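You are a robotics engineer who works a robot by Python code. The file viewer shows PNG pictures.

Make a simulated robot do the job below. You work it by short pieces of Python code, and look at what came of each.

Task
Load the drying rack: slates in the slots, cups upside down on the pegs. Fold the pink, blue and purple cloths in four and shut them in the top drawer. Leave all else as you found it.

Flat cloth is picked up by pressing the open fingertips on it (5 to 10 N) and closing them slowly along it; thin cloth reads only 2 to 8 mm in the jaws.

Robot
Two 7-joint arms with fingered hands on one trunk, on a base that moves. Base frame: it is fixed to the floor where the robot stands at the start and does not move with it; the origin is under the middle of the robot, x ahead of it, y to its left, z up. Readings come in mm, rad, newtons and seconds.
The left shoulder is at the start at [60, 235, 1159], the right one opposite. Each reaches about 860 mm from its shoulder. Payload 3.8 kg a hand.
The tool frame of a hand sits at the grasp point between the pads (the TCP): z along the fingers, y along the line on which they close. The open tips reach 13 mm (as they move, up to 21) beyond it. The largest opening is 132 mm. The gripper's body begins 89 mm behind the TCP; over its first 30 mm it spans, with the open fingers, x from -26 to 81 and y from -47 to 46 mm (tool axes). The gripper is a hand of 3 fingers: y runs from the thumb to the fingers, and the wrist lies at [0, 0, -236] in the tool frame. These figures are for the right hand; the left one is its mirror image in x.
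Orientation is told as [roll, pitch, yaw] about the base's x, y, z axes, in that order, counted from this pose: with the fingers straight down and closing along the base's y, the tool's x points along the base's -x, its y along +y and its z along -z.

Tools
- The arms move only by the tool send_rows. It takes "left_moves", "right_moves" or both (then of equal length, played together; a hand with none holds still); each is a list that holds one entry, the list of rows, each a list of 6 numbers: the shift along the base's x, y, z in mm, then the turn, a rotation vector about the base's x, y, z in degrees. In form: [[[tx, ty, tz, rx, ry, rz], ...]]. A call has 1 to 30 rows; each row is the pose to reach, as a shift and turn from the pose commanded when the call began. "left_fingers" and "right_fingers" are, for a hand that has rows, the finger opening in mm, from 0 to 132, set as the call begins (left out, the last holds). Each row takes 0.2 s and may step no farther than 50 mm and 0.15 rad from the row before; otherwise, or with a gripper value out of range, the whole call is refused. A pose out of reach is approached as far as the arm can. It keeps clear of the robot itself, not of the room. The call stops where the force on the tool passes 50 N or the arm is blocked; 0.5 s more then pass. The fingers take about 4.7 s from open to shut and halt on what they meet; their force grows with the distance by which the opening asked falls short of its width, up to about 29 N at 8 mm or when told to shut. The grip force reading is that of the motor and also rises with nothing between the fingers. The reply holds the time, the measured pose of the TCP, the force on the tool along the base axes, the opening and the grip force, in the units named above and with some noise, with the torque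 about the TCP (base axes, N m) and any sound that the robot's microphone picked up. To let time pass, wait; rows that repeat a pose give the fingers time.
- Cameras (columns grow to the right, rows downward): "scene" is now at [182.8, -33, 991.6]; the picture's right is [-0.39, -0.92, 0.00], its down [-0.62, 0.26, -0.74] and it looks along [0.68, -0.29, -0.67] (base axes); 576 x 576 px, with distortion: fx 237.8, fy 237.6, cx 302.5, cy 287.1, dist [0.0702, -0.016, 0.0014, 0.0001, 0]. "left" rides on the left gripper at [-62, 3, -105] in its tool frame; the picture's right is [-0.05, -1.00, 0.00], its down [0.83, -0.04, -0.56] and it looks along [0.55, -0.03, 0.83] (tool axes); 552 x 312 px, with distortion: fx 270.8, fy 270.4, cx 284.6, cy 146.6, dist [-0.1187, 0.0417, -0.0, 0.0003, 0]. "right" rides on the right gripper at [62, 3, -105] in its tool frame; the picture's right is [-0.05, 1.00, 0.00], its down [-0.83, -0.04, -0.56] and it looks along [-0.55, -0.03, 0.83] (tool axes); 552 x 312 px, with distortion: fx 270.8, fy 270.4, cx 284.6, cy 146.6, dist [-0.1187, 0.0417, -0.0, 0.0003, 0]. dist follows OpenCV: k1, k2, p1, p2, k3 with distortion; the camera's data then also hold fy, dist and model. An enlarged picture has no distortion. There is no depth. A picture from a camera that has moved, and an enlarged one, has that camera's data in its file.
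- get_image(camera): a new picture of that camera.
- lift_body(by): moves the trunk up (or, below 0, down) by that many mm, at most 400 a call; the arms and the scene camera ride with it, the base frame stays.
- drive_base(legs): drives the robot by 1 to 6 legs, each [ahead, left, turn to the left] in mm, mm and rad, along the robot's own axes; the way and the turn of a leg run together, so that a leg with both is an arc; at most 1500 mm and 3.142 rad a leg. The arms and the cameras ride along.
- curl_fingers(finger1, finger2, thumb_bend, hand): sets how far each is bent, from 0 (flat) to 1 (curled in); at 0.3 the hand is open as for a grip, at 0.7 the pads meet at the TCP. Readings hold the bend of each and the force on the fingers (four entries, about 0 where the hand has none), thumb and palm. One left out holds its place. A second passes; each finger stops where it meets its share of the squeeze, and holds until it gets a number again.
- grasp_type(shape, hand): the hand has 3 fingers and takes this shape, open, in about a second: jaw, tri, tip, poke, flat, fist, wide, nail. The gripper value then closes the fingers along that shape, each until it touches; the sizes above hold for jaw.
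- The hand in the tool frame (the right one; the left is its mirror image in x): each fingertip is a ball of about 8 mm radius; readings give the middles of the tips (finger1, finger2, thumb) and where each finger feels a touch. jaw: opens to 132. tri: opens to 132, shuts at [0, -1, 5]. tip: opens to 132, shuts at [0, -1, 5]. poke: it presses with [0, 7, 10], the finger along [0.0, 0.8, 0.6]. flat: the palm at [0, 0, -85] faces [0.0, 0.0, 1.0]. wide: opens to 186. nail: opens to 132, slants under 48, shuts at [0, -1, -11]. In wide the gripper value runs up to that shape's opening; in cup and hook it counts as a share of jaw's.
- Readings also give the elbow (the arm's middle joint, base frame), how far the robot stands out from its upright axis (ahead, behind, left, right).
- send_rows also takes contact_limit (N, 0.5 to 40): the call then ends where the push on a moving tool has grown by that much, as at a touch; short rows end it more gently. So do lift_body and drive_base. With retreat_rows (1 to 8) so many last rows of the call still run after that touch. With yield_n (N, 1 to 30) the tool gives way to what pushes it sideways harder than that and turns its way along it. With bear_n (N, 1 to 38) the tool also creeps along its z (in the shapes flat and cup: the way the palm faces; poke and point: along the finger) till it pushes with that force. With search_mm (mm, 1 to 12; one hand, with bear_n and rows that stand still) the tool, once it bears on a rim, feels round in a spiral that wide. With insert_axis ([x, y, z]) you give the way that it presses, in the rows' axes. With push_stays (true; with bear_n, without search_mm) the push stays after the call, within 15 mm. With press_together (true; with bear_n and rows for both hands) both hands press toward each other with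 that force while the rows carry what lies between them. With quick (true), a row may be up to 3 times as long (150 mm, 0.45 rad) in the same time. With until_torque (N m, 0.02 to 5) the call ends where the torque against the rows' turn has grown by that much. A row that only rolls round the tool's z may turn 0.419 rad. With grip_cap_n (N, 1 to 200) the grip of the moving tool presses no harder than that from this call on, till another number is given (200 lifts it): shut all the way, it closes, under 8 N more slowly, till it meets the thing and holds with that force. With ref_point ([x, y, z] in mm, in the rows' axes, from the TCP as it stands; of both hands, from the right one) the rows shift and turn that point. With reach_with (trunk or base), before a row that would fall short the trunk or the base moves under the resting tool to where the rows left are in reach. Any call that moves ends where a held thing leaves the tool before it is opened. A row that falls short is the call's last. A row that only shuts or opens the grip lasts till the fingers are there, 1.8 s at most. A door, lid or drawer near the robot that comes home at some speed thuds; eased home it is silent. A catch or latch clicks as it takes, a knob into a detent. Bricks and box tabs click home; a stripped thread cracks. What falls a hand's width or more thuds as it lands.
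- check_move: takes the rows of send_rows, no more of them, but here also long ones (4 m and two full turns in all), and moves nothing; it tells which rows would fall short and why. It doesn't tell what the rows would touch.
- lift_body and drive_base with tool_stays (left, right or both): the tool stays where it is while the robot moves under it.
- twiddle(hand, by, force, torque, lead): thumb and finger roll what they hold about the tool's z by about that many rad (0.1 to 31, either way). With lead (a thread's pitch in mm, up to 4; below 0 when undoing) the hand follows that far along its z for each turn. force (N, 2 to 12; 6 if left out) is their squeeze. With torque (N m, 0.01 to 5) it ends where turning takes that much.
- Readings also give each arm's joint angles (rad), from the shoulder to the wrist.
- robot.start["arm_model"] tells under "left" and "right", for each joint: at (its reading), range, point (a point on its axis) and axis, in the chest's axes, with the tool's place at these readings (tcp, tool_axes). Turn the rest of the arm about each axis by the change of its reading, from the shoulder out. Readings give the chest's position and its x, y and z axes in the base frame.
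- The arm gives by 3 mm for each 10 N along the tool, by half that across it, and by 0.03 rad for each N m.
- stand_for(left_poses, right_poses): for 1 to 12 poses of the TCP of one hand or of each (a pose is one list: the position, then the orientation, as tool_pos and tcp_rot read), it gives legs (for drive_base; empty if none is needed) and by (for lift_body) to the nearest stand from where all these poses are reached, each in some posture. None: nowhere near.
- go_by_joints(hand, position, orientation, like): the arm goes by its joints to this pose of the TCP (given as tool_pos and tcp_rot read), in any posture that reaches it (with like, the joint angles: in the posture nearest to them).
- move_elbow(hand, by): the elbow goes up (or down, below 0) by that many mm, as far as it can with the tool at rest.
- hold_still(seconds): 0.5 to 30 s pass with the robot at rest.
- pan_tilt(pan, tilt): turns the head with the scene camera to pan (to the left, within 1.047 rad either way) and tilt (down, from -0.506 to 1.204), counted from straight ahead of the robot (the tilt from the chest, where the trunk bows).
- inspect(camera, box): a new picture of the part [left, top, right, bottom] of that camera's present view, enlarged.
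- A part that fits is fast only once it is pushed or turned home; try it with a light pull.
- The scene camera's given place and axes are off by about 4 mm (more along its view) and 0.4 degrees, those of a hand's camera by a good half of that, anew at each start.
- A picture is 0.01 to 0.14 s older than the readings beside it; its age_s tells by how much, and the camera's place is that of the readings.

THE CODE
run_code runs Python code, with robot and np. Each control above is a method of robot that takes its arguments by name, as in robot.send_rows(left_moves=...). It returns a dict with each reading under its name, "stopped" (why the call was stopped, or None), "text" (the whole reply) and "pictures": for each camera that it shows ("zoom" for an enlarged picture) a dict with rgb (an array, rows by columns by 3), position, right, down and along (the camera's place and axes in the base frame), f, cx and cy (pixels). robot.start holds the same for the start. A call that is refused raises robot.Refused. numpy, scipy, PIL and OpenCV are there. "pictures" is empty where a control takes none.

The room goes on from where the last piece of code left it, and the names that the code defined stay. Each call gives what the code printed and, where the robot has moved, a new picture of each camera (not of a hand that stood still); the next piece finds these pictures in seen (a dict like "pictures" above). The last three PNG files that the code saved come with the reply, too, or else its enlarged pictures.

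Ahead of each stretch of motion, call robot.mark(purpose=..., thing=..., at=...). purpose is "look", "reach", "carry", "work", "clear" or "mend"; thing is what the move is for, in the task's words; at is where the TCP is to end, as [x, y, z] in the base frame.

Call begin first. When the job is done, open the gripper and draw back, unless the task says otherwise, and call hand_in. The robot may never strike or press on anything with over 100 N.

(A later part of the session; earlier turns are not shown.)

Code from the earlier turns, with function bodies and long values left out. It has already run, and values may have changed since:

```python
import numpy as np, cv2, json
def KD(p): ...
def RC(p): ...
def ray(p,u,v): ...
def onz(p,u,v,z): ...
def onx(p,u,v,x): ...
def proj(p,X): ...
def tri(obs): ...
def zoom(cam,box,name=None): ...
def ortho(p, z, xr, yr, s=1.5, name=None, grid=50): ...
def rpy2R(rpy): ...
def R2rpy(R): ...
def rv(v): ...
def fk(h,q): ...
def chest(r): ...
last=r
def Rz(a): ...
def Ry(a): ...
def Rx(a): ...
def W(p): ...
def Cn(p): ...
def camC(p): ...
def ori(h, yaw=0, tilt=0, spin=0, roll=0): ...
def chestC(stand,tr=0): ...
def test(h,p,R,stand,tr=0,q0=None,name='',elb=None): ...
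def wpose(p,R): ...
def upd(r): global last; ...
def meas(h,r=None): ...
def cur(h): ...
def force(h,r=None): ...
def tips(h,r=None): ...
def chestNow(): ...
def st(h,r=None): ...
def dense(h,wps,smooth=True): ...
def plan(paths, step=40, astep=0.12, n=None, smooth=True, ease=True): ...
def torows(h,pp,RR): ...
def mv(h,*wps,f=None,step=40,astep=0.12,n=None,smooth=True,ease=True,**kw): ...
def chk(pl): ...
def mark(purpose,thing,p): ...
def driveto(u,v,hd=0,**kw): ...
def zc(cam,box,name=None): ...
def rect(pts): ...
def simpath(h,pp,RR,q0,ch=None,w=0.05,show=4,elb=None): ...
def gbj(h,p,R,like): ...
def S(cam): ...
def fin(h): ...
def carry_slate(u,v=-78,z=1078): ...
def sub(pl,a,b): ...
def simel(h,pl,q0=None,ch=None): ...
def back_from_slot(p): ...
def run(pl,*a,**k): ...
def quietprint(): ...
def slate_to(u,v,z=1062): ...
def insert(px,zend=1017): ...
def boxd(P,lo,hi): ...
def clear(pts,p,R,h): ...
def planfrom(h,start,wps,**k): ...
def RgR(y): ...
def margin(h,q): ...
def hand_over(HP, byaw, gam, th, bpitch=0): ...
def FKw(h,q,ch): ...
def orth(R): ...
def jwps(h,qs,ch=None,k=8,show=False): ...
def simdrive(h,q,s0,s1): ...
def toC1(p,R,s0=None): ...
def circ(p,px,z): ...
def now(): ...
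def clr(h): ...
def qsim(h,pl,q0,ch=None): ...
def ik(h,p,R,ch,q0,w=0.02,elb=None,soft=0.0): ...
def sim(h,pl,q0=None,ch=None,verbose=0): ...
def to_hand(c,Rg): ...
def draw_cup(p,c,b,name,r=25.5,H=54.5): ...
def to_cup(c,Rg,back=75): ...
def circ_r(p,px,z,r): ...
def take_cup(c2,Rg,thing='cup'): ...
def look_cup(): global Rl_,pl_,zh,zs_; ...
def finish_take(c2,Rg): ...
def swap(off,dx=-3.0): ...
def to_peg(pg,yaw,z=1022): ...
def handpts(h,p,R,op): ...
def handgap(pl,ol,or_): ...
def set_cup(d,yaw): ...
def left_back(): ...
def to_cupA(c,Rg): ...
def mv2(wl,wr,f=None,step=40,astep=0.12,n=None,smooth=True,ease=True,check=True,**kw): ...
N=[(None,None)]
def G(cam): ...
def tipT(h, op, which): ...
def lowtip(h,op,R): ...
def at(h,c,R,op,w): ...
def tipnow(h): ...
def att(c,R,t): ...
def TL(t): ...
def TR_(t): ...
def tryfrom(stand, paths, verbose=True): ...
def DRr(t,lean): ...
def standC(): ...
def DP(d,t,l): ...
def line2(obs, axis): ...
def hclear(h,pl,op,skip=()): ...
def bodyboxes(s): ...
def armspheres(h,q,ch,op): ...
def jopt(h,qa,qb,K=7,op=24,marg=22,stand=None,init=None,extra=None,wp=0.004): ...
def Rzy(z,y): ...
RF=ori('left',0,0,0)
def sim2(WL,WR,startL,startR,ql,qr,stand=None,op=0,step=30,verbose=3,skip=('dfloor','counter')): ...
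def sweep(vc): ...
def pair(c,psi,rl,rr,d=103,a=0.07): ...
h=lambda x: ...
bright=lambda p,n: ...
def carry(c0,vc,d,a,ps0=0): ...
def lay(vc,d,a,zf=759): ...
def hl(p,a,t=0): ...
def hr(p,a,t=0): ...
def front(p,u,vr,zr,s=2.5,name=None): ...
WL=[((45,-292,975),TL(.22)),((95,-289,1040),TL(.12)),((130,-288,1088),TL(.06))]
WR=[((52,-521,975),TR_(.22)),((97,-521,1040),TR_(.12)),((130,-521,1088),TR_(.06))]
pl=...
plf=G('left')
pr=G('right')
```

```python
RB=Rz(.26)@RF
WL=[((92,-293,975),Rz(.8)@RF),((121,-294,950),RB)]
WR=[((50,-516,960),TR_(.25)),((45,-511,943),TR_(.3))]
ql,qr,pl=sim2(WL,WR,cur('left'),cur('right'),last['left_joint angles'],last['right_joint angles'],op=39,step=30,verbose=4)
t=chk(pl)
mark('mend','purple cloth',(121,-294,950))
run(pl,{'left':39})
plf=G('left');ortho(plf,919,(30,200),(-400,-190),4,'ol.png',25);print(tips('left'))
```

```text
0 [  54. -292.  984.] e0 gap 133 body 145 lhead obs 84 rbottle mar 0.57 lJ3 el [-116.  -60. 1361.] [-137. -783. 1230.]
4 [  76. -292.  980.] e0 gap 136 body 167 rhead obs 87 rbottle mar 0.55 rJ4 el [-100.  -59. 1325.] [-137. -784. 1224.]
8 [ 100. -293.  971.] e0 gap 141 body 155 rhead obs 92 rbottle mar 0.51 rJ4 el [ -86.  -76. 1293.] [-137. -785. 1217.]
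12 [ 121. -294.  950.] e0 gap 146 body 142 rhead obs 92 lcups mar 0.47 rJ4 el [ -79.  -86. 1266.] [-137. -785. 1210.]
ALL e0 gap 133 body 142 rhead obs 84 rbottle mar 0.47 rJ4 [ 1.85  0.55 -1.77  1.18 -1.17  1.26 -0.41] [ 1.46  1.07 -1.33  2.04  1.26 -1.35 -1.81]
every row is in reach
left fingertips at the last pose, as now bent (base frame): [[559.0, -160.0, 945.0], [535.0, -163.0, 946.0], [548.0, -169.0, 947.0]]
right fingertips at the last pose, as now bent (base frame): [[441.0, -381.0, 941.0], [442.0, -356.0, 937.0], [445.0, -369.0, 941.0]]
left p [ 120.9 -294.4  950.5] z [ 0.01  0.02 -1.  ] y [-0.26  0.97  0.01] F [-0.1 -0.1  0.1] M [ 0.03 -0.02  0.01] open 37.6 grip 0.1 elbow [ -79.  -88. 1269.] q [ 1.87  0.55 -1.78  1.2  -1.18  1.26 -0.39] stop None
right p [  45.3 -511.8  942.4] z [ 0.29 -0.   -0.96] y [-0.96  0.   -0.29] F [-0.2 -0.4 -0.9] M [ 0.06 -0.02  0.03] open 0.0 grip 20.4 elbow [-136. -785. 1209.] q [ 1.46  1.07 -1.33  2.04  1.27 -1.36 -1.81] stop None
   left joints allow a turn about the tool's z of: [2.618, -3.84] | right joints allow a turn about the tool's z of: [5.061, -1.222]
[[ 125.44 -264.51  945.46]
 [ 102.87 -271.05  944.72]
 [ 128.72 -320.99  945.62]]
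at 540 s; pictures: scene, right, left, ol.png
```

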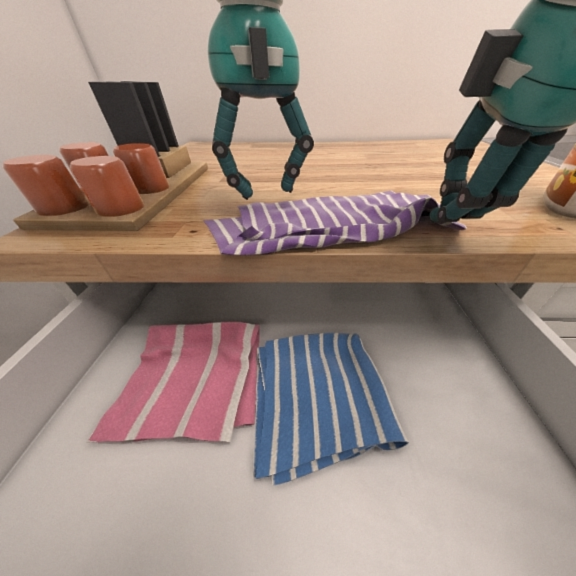

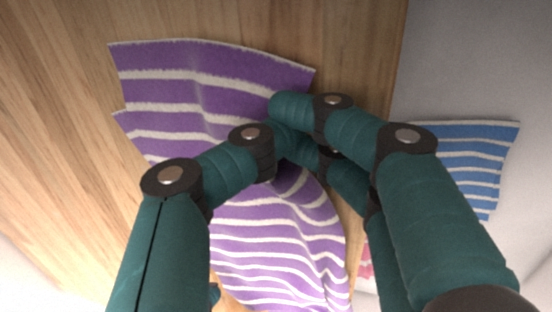

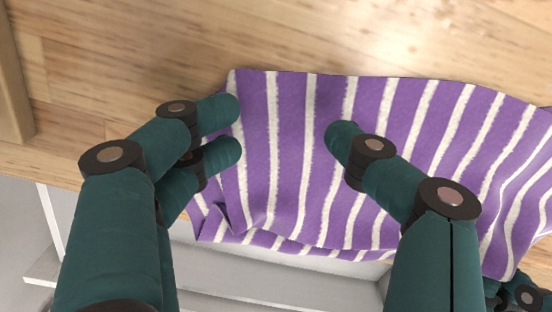

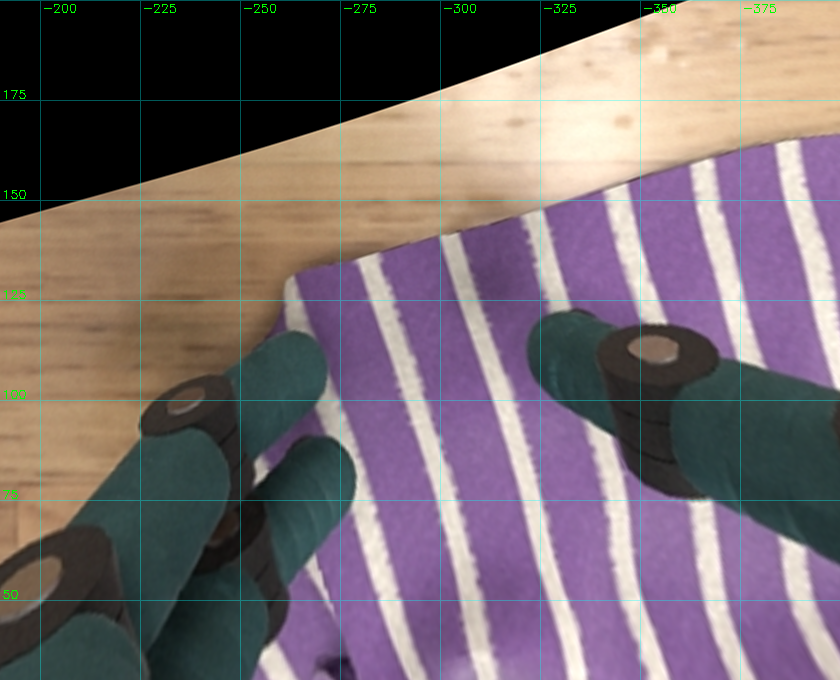

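```python
mark('mend','purple cloth',(122,-298,928))
mv('left',((122,-298,934),RB),step=15)
mv('left',*N,n=1,hold=5,bear_n=7) if False else None
print(N)
```

```text
left p [ 121.7 -297.7  934.5] z [ 0.01  0.02 -1.  ] y [-0.26  0.97  0.01] F [-0.2 -0.2  0.2] M [ 0.05 -0.04  0.01] open 37.6 grip 0.1 elbow [ -76.  -93. 1259.] q [ 1.84  0.52 -1.78  1.18 -1.19  1.24 -0.39] stop None
   left joints allow a turn about the tool's z of: [2.618, -3.665]
[(None, None)]
at 541 s; pictures: scene, left
```

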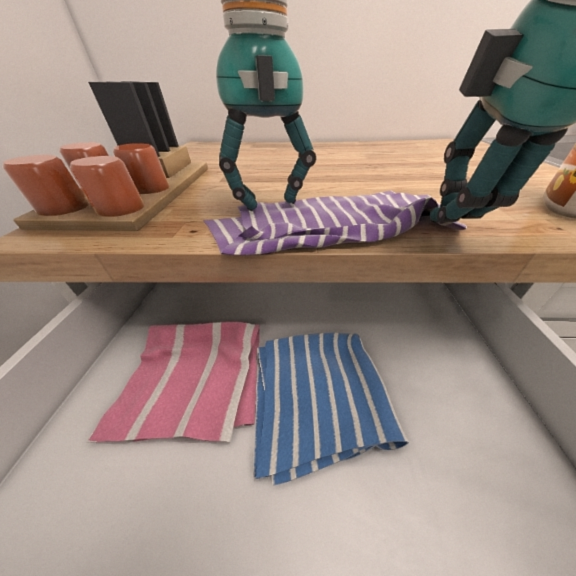

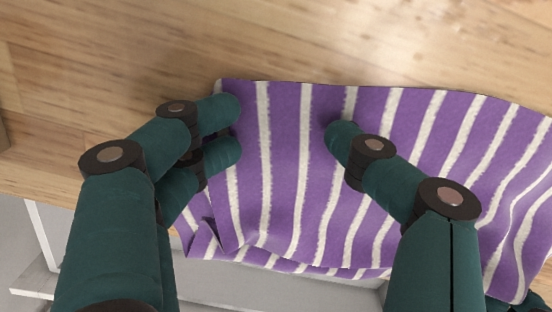

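```python
mv('left',*N,n=1,hold=5,bear_n=7)
mv('left',*N,n=1,hold=9,f=0,bear_n=7,grip_cap_n=20);fin('left')
bright(G('left'),'l0.png')
mark('mend','purple cloth',(115,-302,995))
mv('left',((115,-302,995),Rz(.18)@ori('left',0,.05,0)),step=25)
zc('scene',[180,100,500,290],'z.png')
```

```text
left p [ 122.6 -298.2  927.8] z [ 0.01  0.02 -1.  ] y [-0.26  0.97  0.01] F [-0.9  0.6  7. ] M [-0.06 -0.01  0.  ] open 39.6 grip 0.0 elbow [ -76.  -95. 1255.] q [ 1.83  0.52 -1.79  1.17 -1.2   1.23 -0.39] stop None
   left joints allow a turn about the tool's z of: [2.618, -3.665]
left p [ 122.8 -298.1  927.8] z [ 0.02  0.02 -1.  ] y [-0.26  0.97  0.01] F [ 0.4 -0.5  7.1] M [-0.02 -0.06  0.01] open 0.0 grip 19.9 elbow [ -76.  -94. 1255.] q [ 1.83  0.52 -1.79  1.17 -1.2   1.22 -0.39] stop None
   left joints allow a turn about the tool's z of: [2.618, -3.665]
[0.0, 0.0, 0.0, 0.0, 0.7, 0.1] [[-11.8, 4.6, 4.9], [12.8, 4.2, 4.5], [0.1, -8.3, 3.4]] [None, None, [4.9, -8.7, 15.3]]
left p [ 112.7 -301.1  991.9] z [ 0.04  0.01 -1.  ] y [-0.18  0.98  0.  ] F [-0.2 -0.1 -0.1] M [ 0.02 -0.05  0.01] open 0.0 grip 20.2 elbow [ -85.  -82. 1294.] q [ 1.93  0.59 -1.74  1.27 -1.18  1.29 -0.42] stop None
   left joints allow a turn about the tool's z of: [2.618, -3.84]
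at 548 s; pictures: scene, left, l0.png, z.png
```

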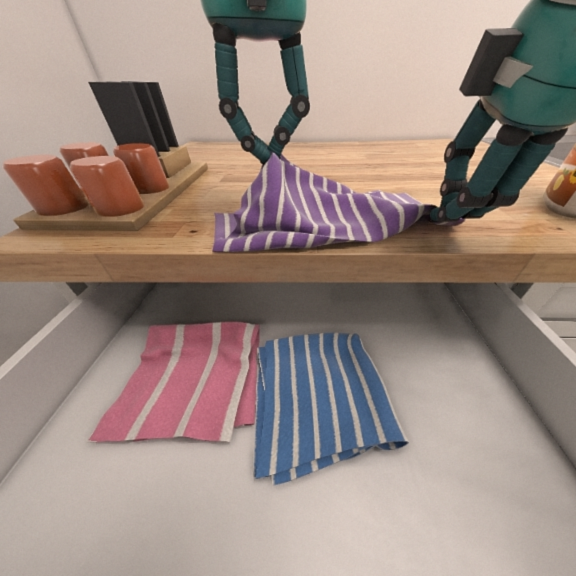

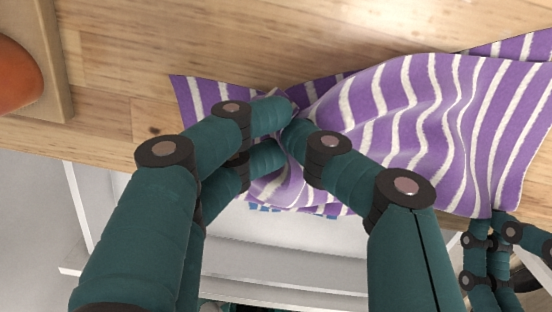

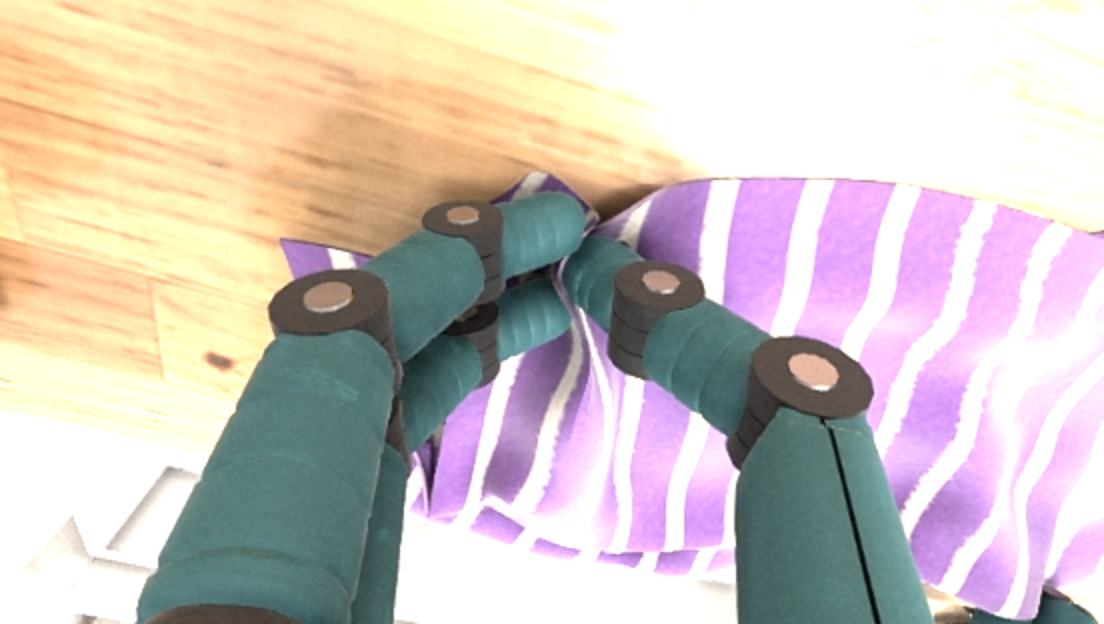

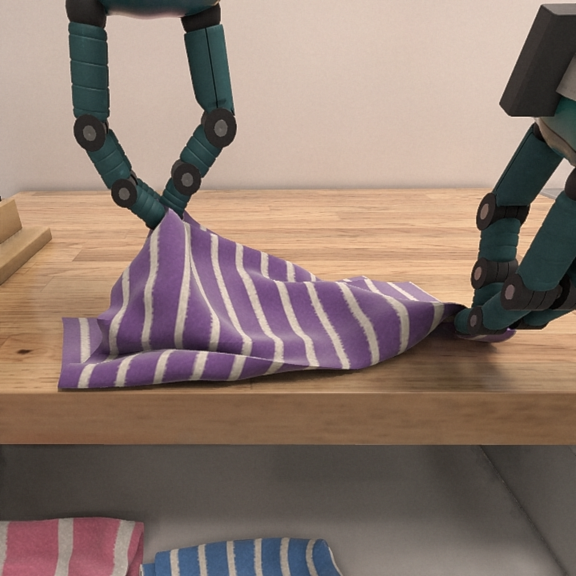

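```python
FL=lambda t,y=0:ori('left',y,t,0)
WL=[((125,-308,1060),FL(.12,.1)),((160,-315,1125),FL(.2,.04)),((190,-318,1180),FL(.28))]
WR=[((85,-513,985),TR_(.22)),((140,-516,1035),TR_(.15)),((188,-517,1082),TR_(.1))]
ql,qr,pl=sim2(WL,WR,cur('left'),cur('right'),last['left_joint angles'],last['right_joint angles'],op=0,step=25,verbose=4)
print(np.linalg.norm(pl['left'][0]-pl['right'][0],axis=1).round(0))
t=chk(pl)
if 'every row is in reach' in t:
    mark('mend','purple cloth',(190,-318,1180))
    run(pl)
    p=G('scene');front(p,188,(-620,-180),(880,1200),2.2,'f.png')
```

```text
0 [ 114. -303. 1005.] e0 gap 138 body 150 rhead obs 95 rbottle mar 0.51 rJ4 el [ -88.  -80. 1302.] [-135. -783. 1212.]
4 [ 140. -312. 1093.] e0 gap 114 body 194 lhead obs 84 rbottletop mar 0.53 rJ6 el [-100.  -95. 1337.] [-115. -751. 1236.]
8 [ 185. -318. 1171.] e0 gap 104 body 185 lhead obs 85 rbottletop mar 0.37 rJ6 el [-107. -132. 1353.] [ -89. -685. 1261.]
9 [ 190. -318. 1180.] e0 gap 104 body 182 lhead obs 85 rbottletop mar 0.35 rJ6 el [-108. -138. 1354.] [ -86. -672. 1265.]
ALL e0 gap 104 body 150 rhead obs 79 rbottletop mar 0.35 rJ6 [ 2.15  0.48 -1.65  0.81 -1.19  1.49 -0.83] [ 1.75  0.75 -1.24  1.01  1.62 -1.66 -2.49]
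[225. 223. 222. 222. 221. 221. 221. 221. 222. 222.]
every row is in reach
left fingertips at the last pose, as now bent (base frame): [[626.0, -197.0, 1175.0], [603.0, -192.0, 1169.0], [613.0, -206.0, 1173.0]]
right fingertips at the last pose, as now bent (base frame): [[581.0, -407.0, 1080.0], [581.0, -383.0, 1076.0], [585.0, -395.0, 1080.0]]
left p [ 187.5 -317.7 1179. ] z [ 0.27  0.   -0.96] y [0. 1. 0.] F [-0.1 -0.1 -0.1] M [ 0.02 -0.03  0.01] open 0.0 grip 19.5 elbow [-108. -136. 1355.] q [ 2.15  0.48 -1.65  0.82 -1.19  1.49 -0.83] stop None
right p [ 186.3 -516.4 1083.3] z [ 0.09 -0.   -1.  ] y [-1.   -0.01 -0.09] F [-0.2 -0.2 -0.5] M [ 0.04 -0.01  0.  ] open 0.0 grip 20.1 elbow [ -86. -671. 1266.] q [ 1.76  0.74 -1.25  1.    1.64 -1.66 -2.5 ] stop None
   left joints allow a turn about the tool's z of: [2.094, -4.014] | right joints allow a turn about the tool's z of: [5.411, -0.349]
at 551 s; pictures: scene, right, left, f.png
```

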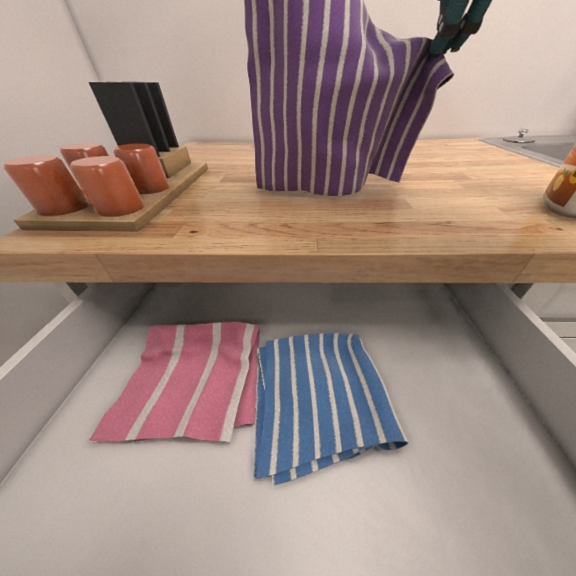

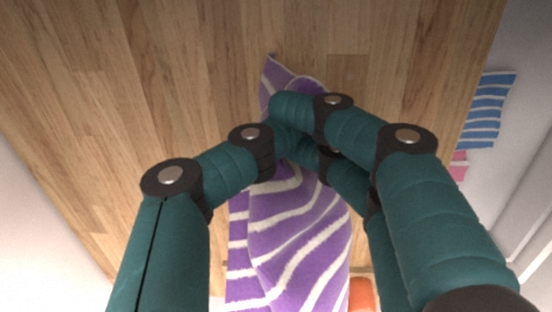

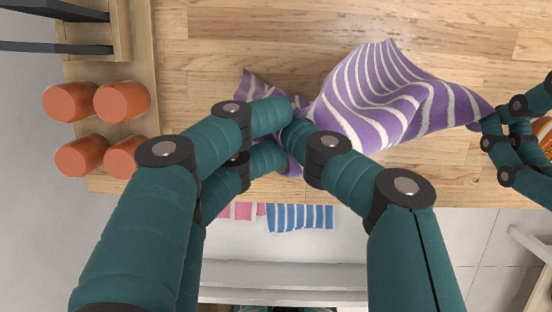

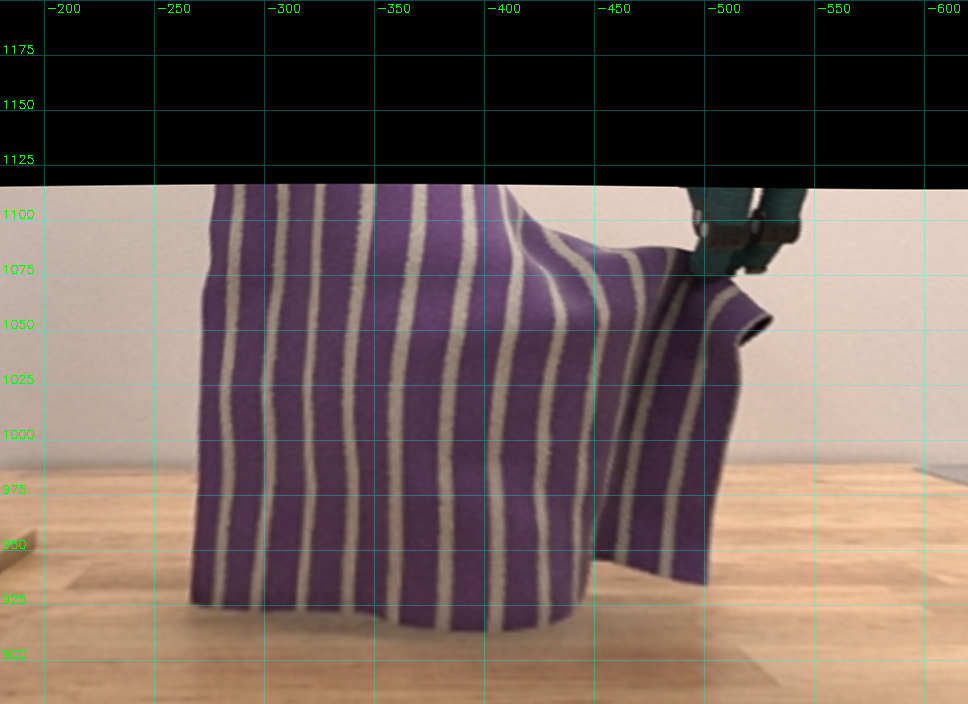

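```python
mv2([((188,-311,1180),FL(.28))],[((187,-523,1083),TR_(.1))],check=False,n=2,contact_limit=3)
p=G('scene');front(p,188,(-620,-180),(880,1200),2.2,'f.png')
bright(G('left'),'l.png');bright(G('right'),'r.png')
```

```text
left p [ 187.6 -311.3 1178.7] z [ 0.27  0.   -0.96] y [-0.  1.  0.] F [-0.2 -0.1 -0.1] M [ 0.02 -0.05  0.01] open 0.0 grip 19.3 elbow [-108. -129. 1356.] q [ 2.15  0.5  -1.65  0.84 -1.19  1.48 -0.82] stop None
right p [ 186.4 -523.2 1083. ] z [ 0.09 -0.   -1.  ] y [-1.   -0.01 -0.09] F [ 0.  -0.1 -0.8] M [0.01 0.01 0.  ] open 0.0 grip 20.7 elbow [ -87. -676. 1266.] q [ 1.75  0.76 -1.25  1.01  1.64 -1.66 -2.51] stop None
   left joints allow a turn about the tool's z of: [2.094, -4.014] | right joints allow a turn about the tool's z of: [5.411, -0.349]
at 555 s; pictures: scene, right, left, f.png, l.png, r.png
```

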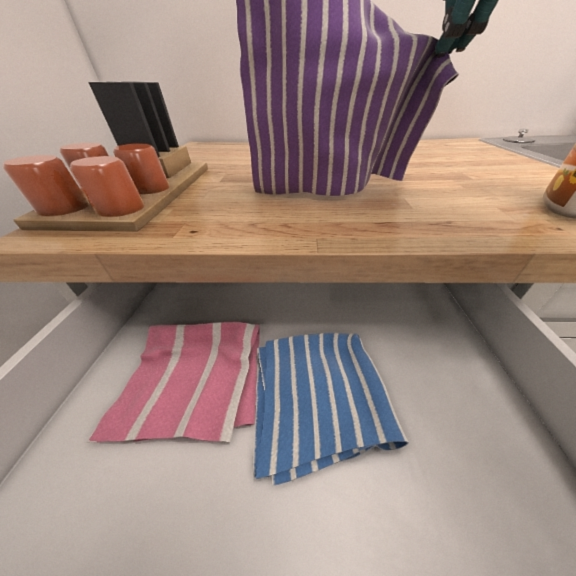

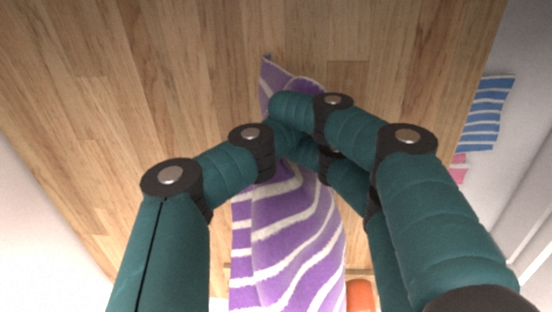

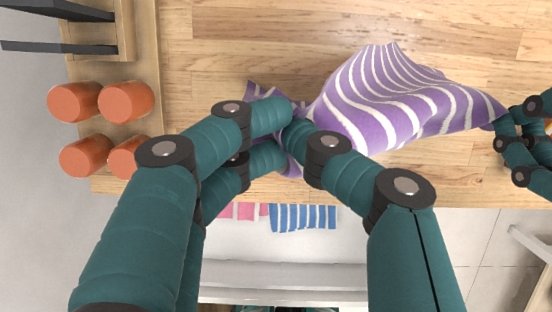

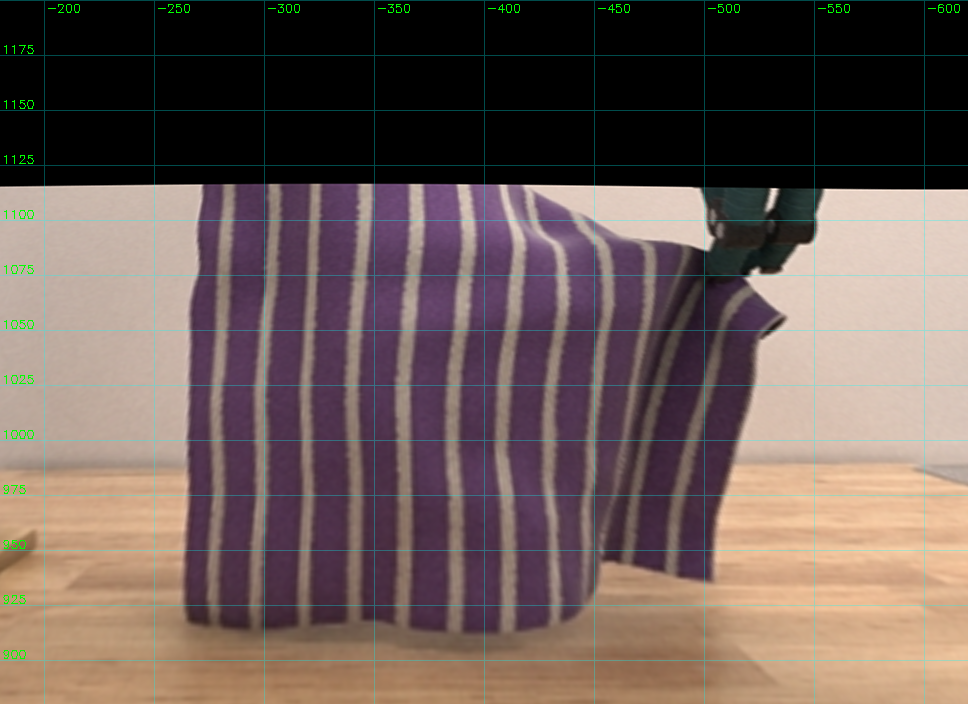

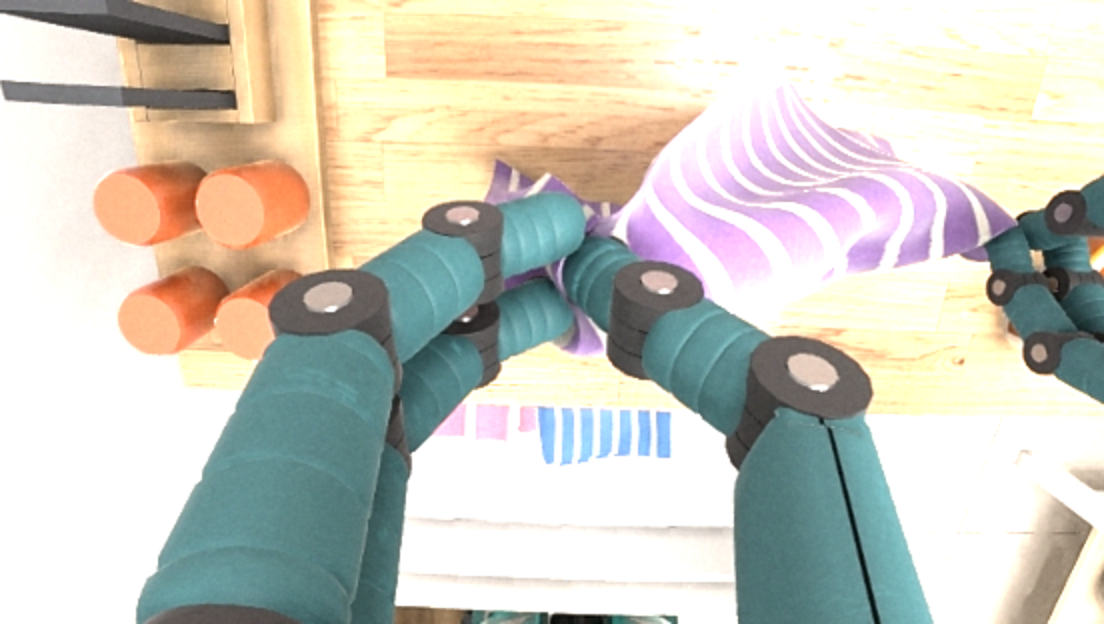

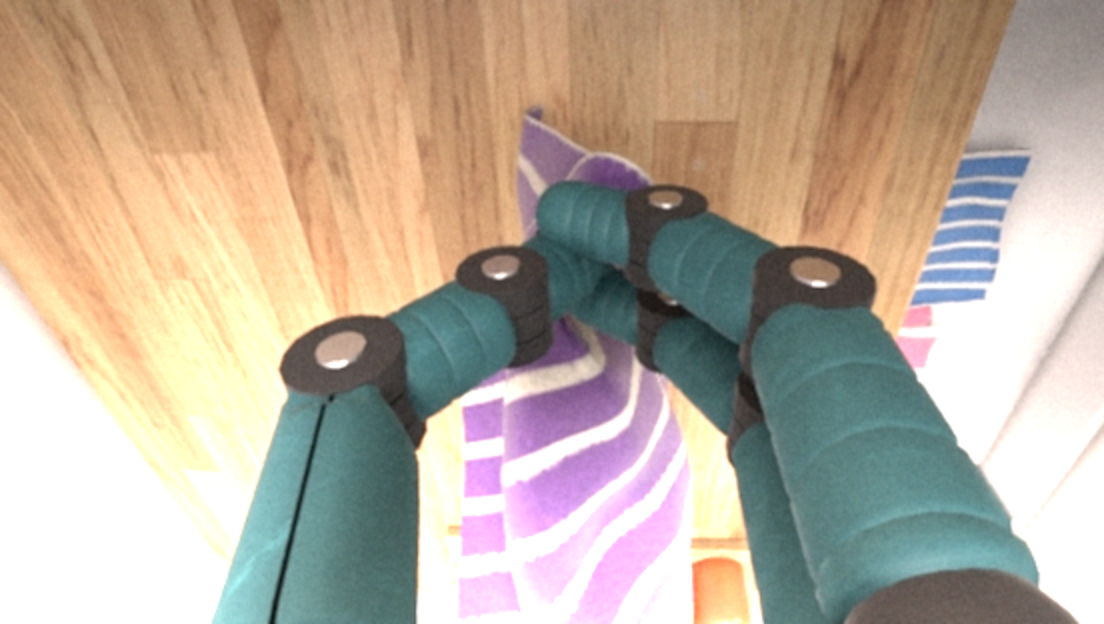

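```python
mv2([((188,-302,1181),FL(.28))],[((187,-528,1083),TR_(.1))],check=False,n=3,contact_limit=2)
p=G('scene');front(p,188,(-620,-180),(880,1130),2.2,'f.png')
bright(G('left'),'l.png');fin('left');fin('right')
```

```text
left p [ 187.3 -302.6 1181. ] z [ 0.27  0.   -0.96] y [-0.  1.  0.] F [-0.3 -0.2 -0.1] M [ 0.01 -0.06  0.01] open 0.0 grip 19.5 elbow [-109. -122. 1358.] q [ 2.15  0.53 -1.65  0.87 -1.19  1.48 -0.83] stop None
right p [ 186.5 -528.1 1083.1] z [ 0.09 -0.   -1.  ] y [-1.   -0.01 -0.09] F [ 0.2  0.1 -0.6] M [0.   0.04 0.  ] open 0.0 grip 20.0 elbow [ -88. -679. 1266.] q [ 1.75  0.77 -1.25  1.02  1.63 -1.66 -2.52] stop None
   left joints allow a turn about the tool's z of: [2.094, -4.014] | right joints allow a turn about the tool's z of: [5.585, -0.349]
[0.0, 0.1, 0.0, 0.0, 0.0, 0.1] [[-11.8, 4.6, 4.9], [12.8, 4.2, 4.5], [0.1, -7.2, 4.1]] None
[0.0, 0.1, 0.0, 0.0, 0.1, 0.1] [[11.8, -2.1, 2.0], [-10.9, 2.3, 5.0], [0.8, -3.7, 2.7]] None
at 556 s; pictures: scene, right, left, f.png, l.png
```

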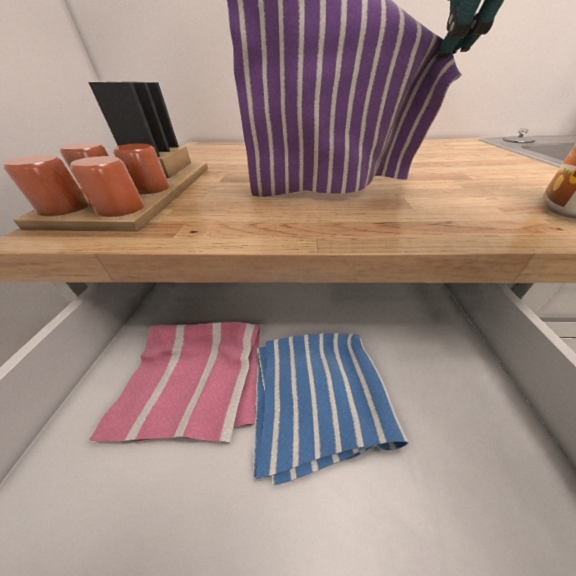

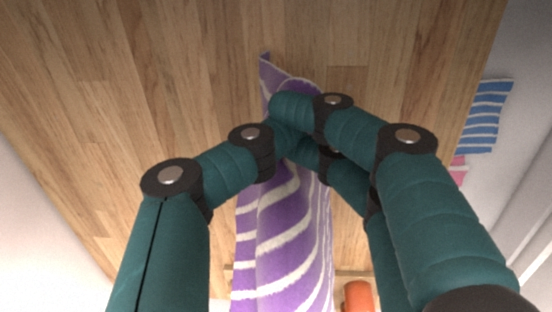

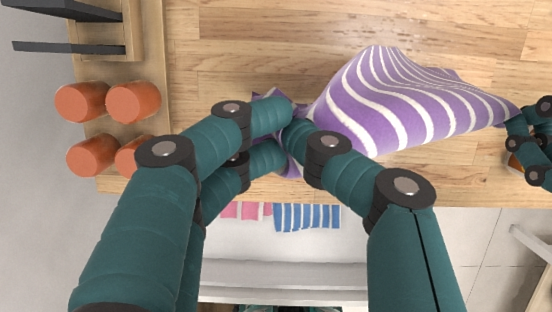

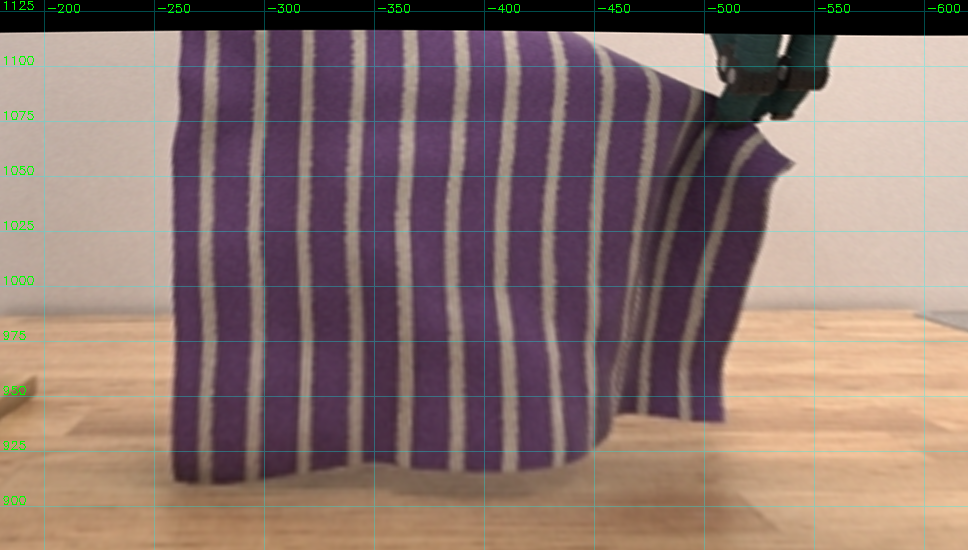

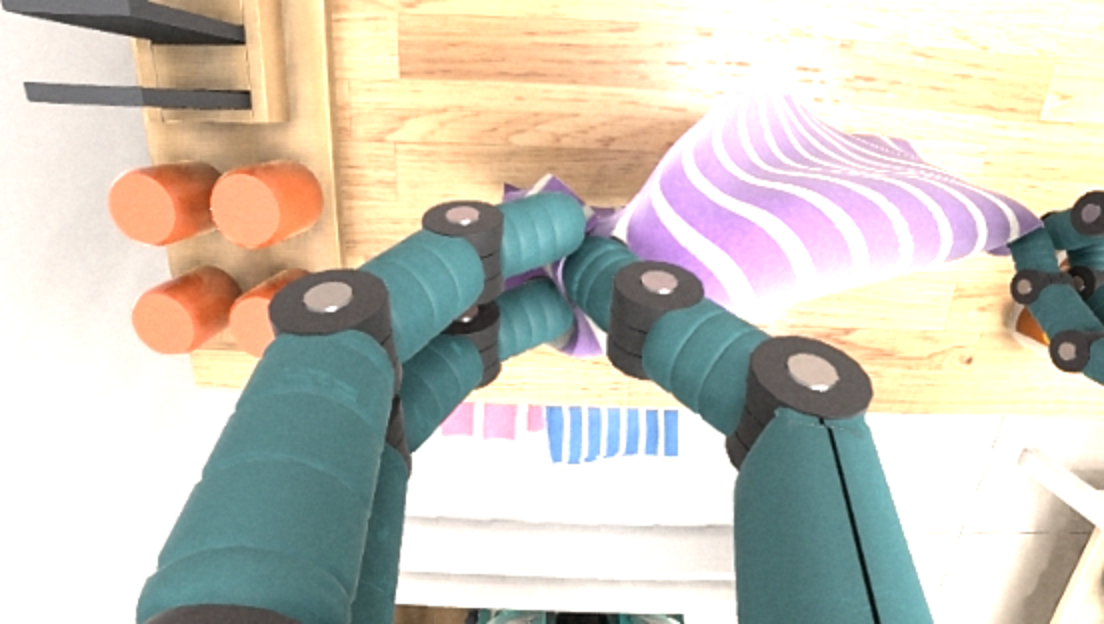

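```python
WL=[((180,-306,1160),FL(.28)),((128,-309,1114),FL(.24)),((68,-310,1075),FL(.18)),((22,-310,1054),FL(.12))]
WR=[((178,-528,1056),TR_(.16)),((135,-528,1006),TR_(.24)),((82,-528,964),TR_(.3)),((42,-528,943),TR_(.3))]
ql,qr,pl=sim2(WL,WR,cur('left'),cur('right'),last['left_joint angles'],last['right_joint angles'],op=0,step=22,verbose=4)
print(np.linalg.norm(pl['left'][0]-pl['right'][0],axis=1).round(0))
t=chk(pl)
if 'every row is in reach' in t:
    mark('work','purple cloth',(22,-310,1054))
    run(pl)
    plf=G('left');ortho(plf,918,(-50,230),(-620,-180),2.2,'ol.png',25)
    bright(G('right'),'r.png')
```

```text
0 [ 186. -304. 1173.] e0 gap 129 body 196 lhead obs 74 rbottletop mar 0.38 rJ6 el [-109. -117. 1357.] [ -91. -691. 1261.]
4 [ 134. -309. 1119.] e0 gap 124 body 207 lhead obs 73 rbottletop mar 0.56 rJ6 el [-112.  -77. 1358.] [-114. -750. 1235.]
8 [  68. -310. 1075.] e0 gap 125 body 183 rhead obs 69 rbottle mar 0.61 rJ4 el [-117.  -52. 1359.] [-137. -786. 1218.]
11 [  22. -310. 1054.] e0 gap 125 body 146 rhead obs 87 rbottle mar 0.45 rJ4 el [-119.  -42. 1359.] [-148. -799. 1210.]
ALL e0 gap 124 body 146 rhead obs 66 rbottle mar 0.38 rJ6 [ 2.11  0.77 -1.71  1.75 -1.21  1.25 -0.27] [ 1.43  1.12 -1.31  2.06  1.26 -1.35 -1.83]
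[246. 245. 245. 244. 244. 244. 245. 245. 245. 245. 245. 245.]
every row is in reach
left fingertips at the last pose, as now bent (base frame): [[462.0, -164.0, 1049.0], [439.0, -159.0, 1046.0], [449.0, -173.0, 1048.0]]
right fingertips at the last pose, as now bent (base frame): [[437.0, -397.0, 940.0], [438.0, -373.0, 937.0], [441.0, -385.0, 941.0]]
left p [  24.3 -309.8 1052. ] z [ 0.11  0.   -0.99] y [0. 1. 0.] F [-0.1 -0.2 -0.1] M [ 0.01 -0.04  0.02] open 0.0 grip 19.7 elbow [-119.  -44. 1358.] q [ 2.1   0.76 -1.71  1.73 -1.21  1.25 -0.29] stop None
right p [  43.6 -527.4  942.1] z [ 0.29  0.   -0.96] y [-0.96 -0.   -0.29] F [ 0.2 -0.3 -0.5] M [0.07 0.06 0.02] open 0.0 grip 19.5 elbow [-147. -797. 1214.] q [ 1.45  1.12 -1.34  2.05  1.28 -1.33 -1.84] stop None
   left joints allow a turn about the tool's z of: [2.793, -3.84] | right joints allow a turn about the tool's z of: [5.236, -1.222]
at 559 s; pictures: scene, right, left, ol.png, r.png
```

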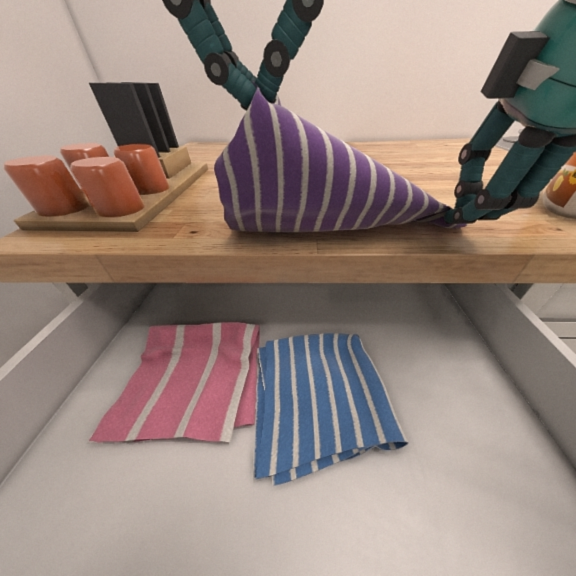

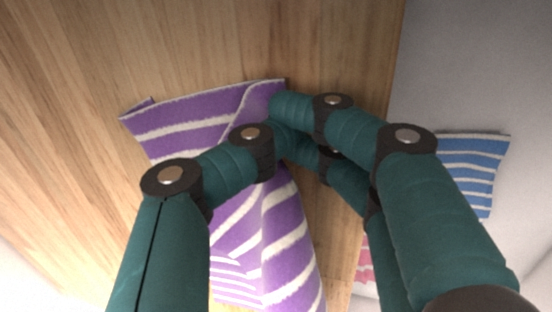

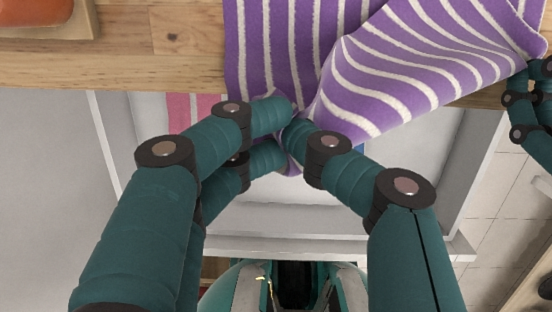

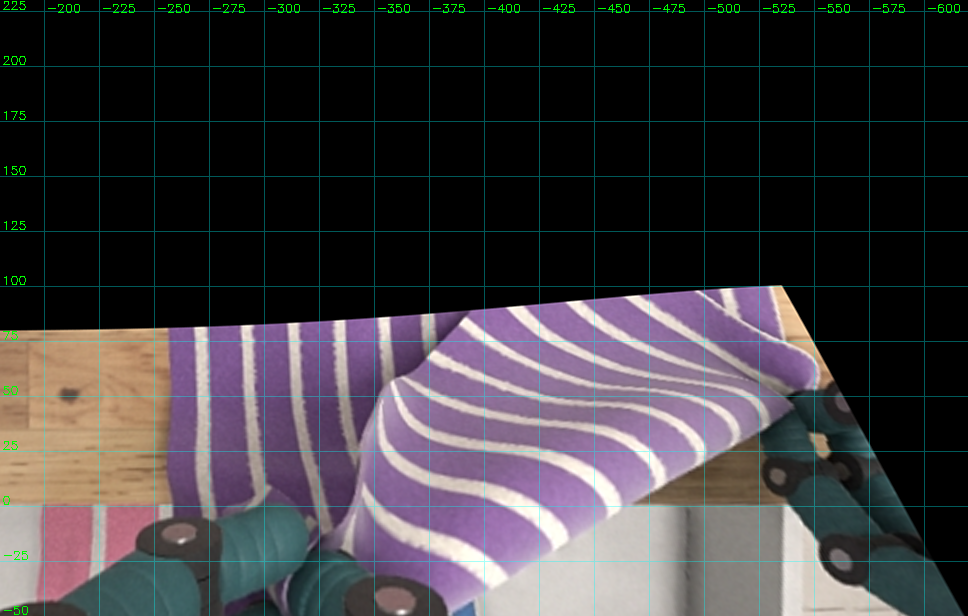

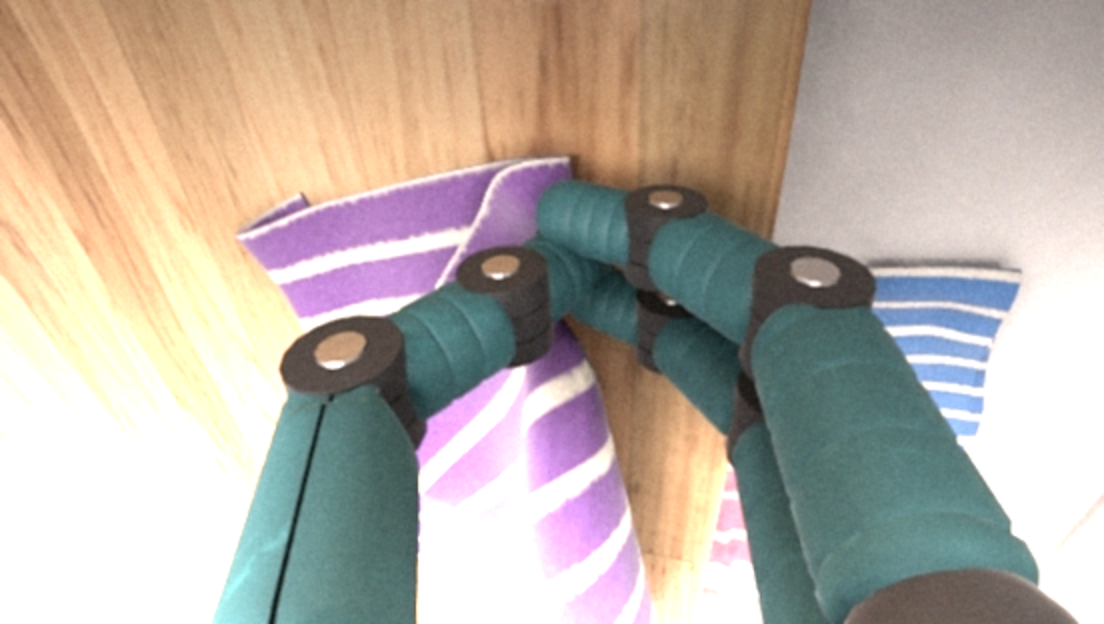

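```python
pr=G('right');ortho(pr,918,(-20,260),(-600,-200),2.4,'or.png',25)
z1=zc('right',[90,60,330,312],'z1.png')
z2=zc('left',[330,0,552,150],'z2.png')
```

```text
at 559 s; pictures: or.png, z1.png, z2.png
```

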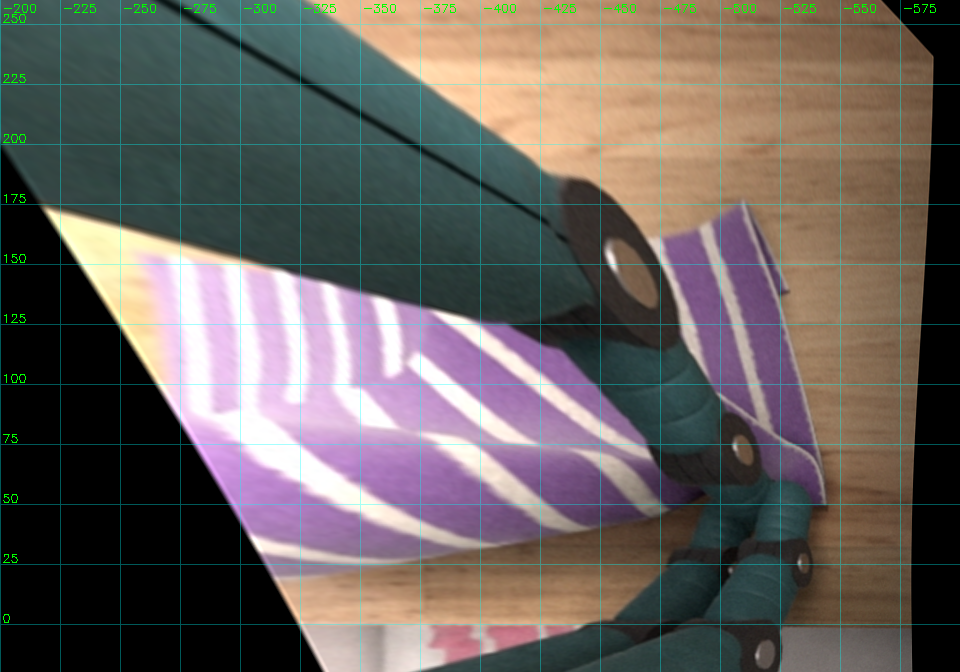

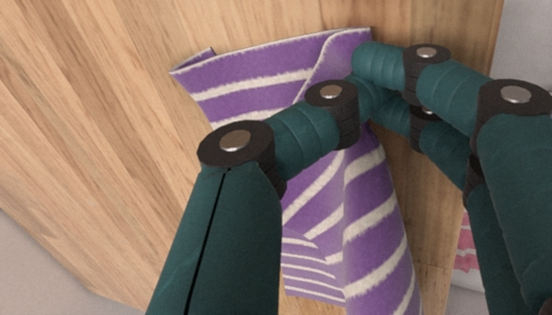

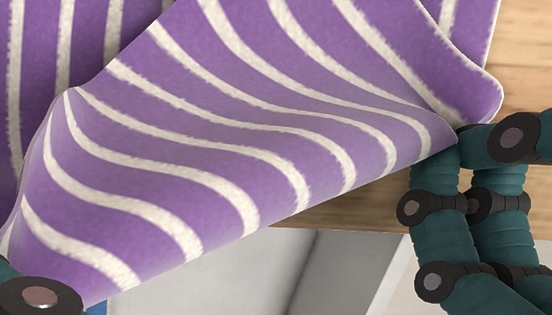

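```python
WL=[((70,-308,1040),FL(.1)),((115,-306,1005),FL(.08)),((138,-305,975),FL(.06))]
pl=plan({'left':WL},step=18);print(np.linalg.norm(pl['left'][0]-cur('right')[0],axis=1).round(0))
mark('work','purple cloth',(138,-305,975))
run(pl)
plf=G('left');ortho(plf,918,(-50,230),(-620,-180),2.2,'ol.png',25)
pr=G('right');ortho(pr,918,(-20,260),(-600,-200),2.4,'or.png',25)
zc('scene',[180,100,500,290],'z.png')
```

```text
[244. 243. 242. 241. 241. 241. 242. 243. 244.]
left p [ 139.  -304.2  974.5] z [ 0.06  0.   -1.  ] y [0. 1. 0.] F [0.  0.  0.5] M [-0.    0.01  0.02] open 0.0 grip 20.0 elbow [ -80.  -97. 1271.] q [ 1.87  0.52 -1.72  1.13 -1.22  1.3  -0.67] stop None
   left joints allow a turn about the tool's z of: [2.269, -4.014]
at 562 s; pictures: scene, left, ol.png, or.png, z.png
```

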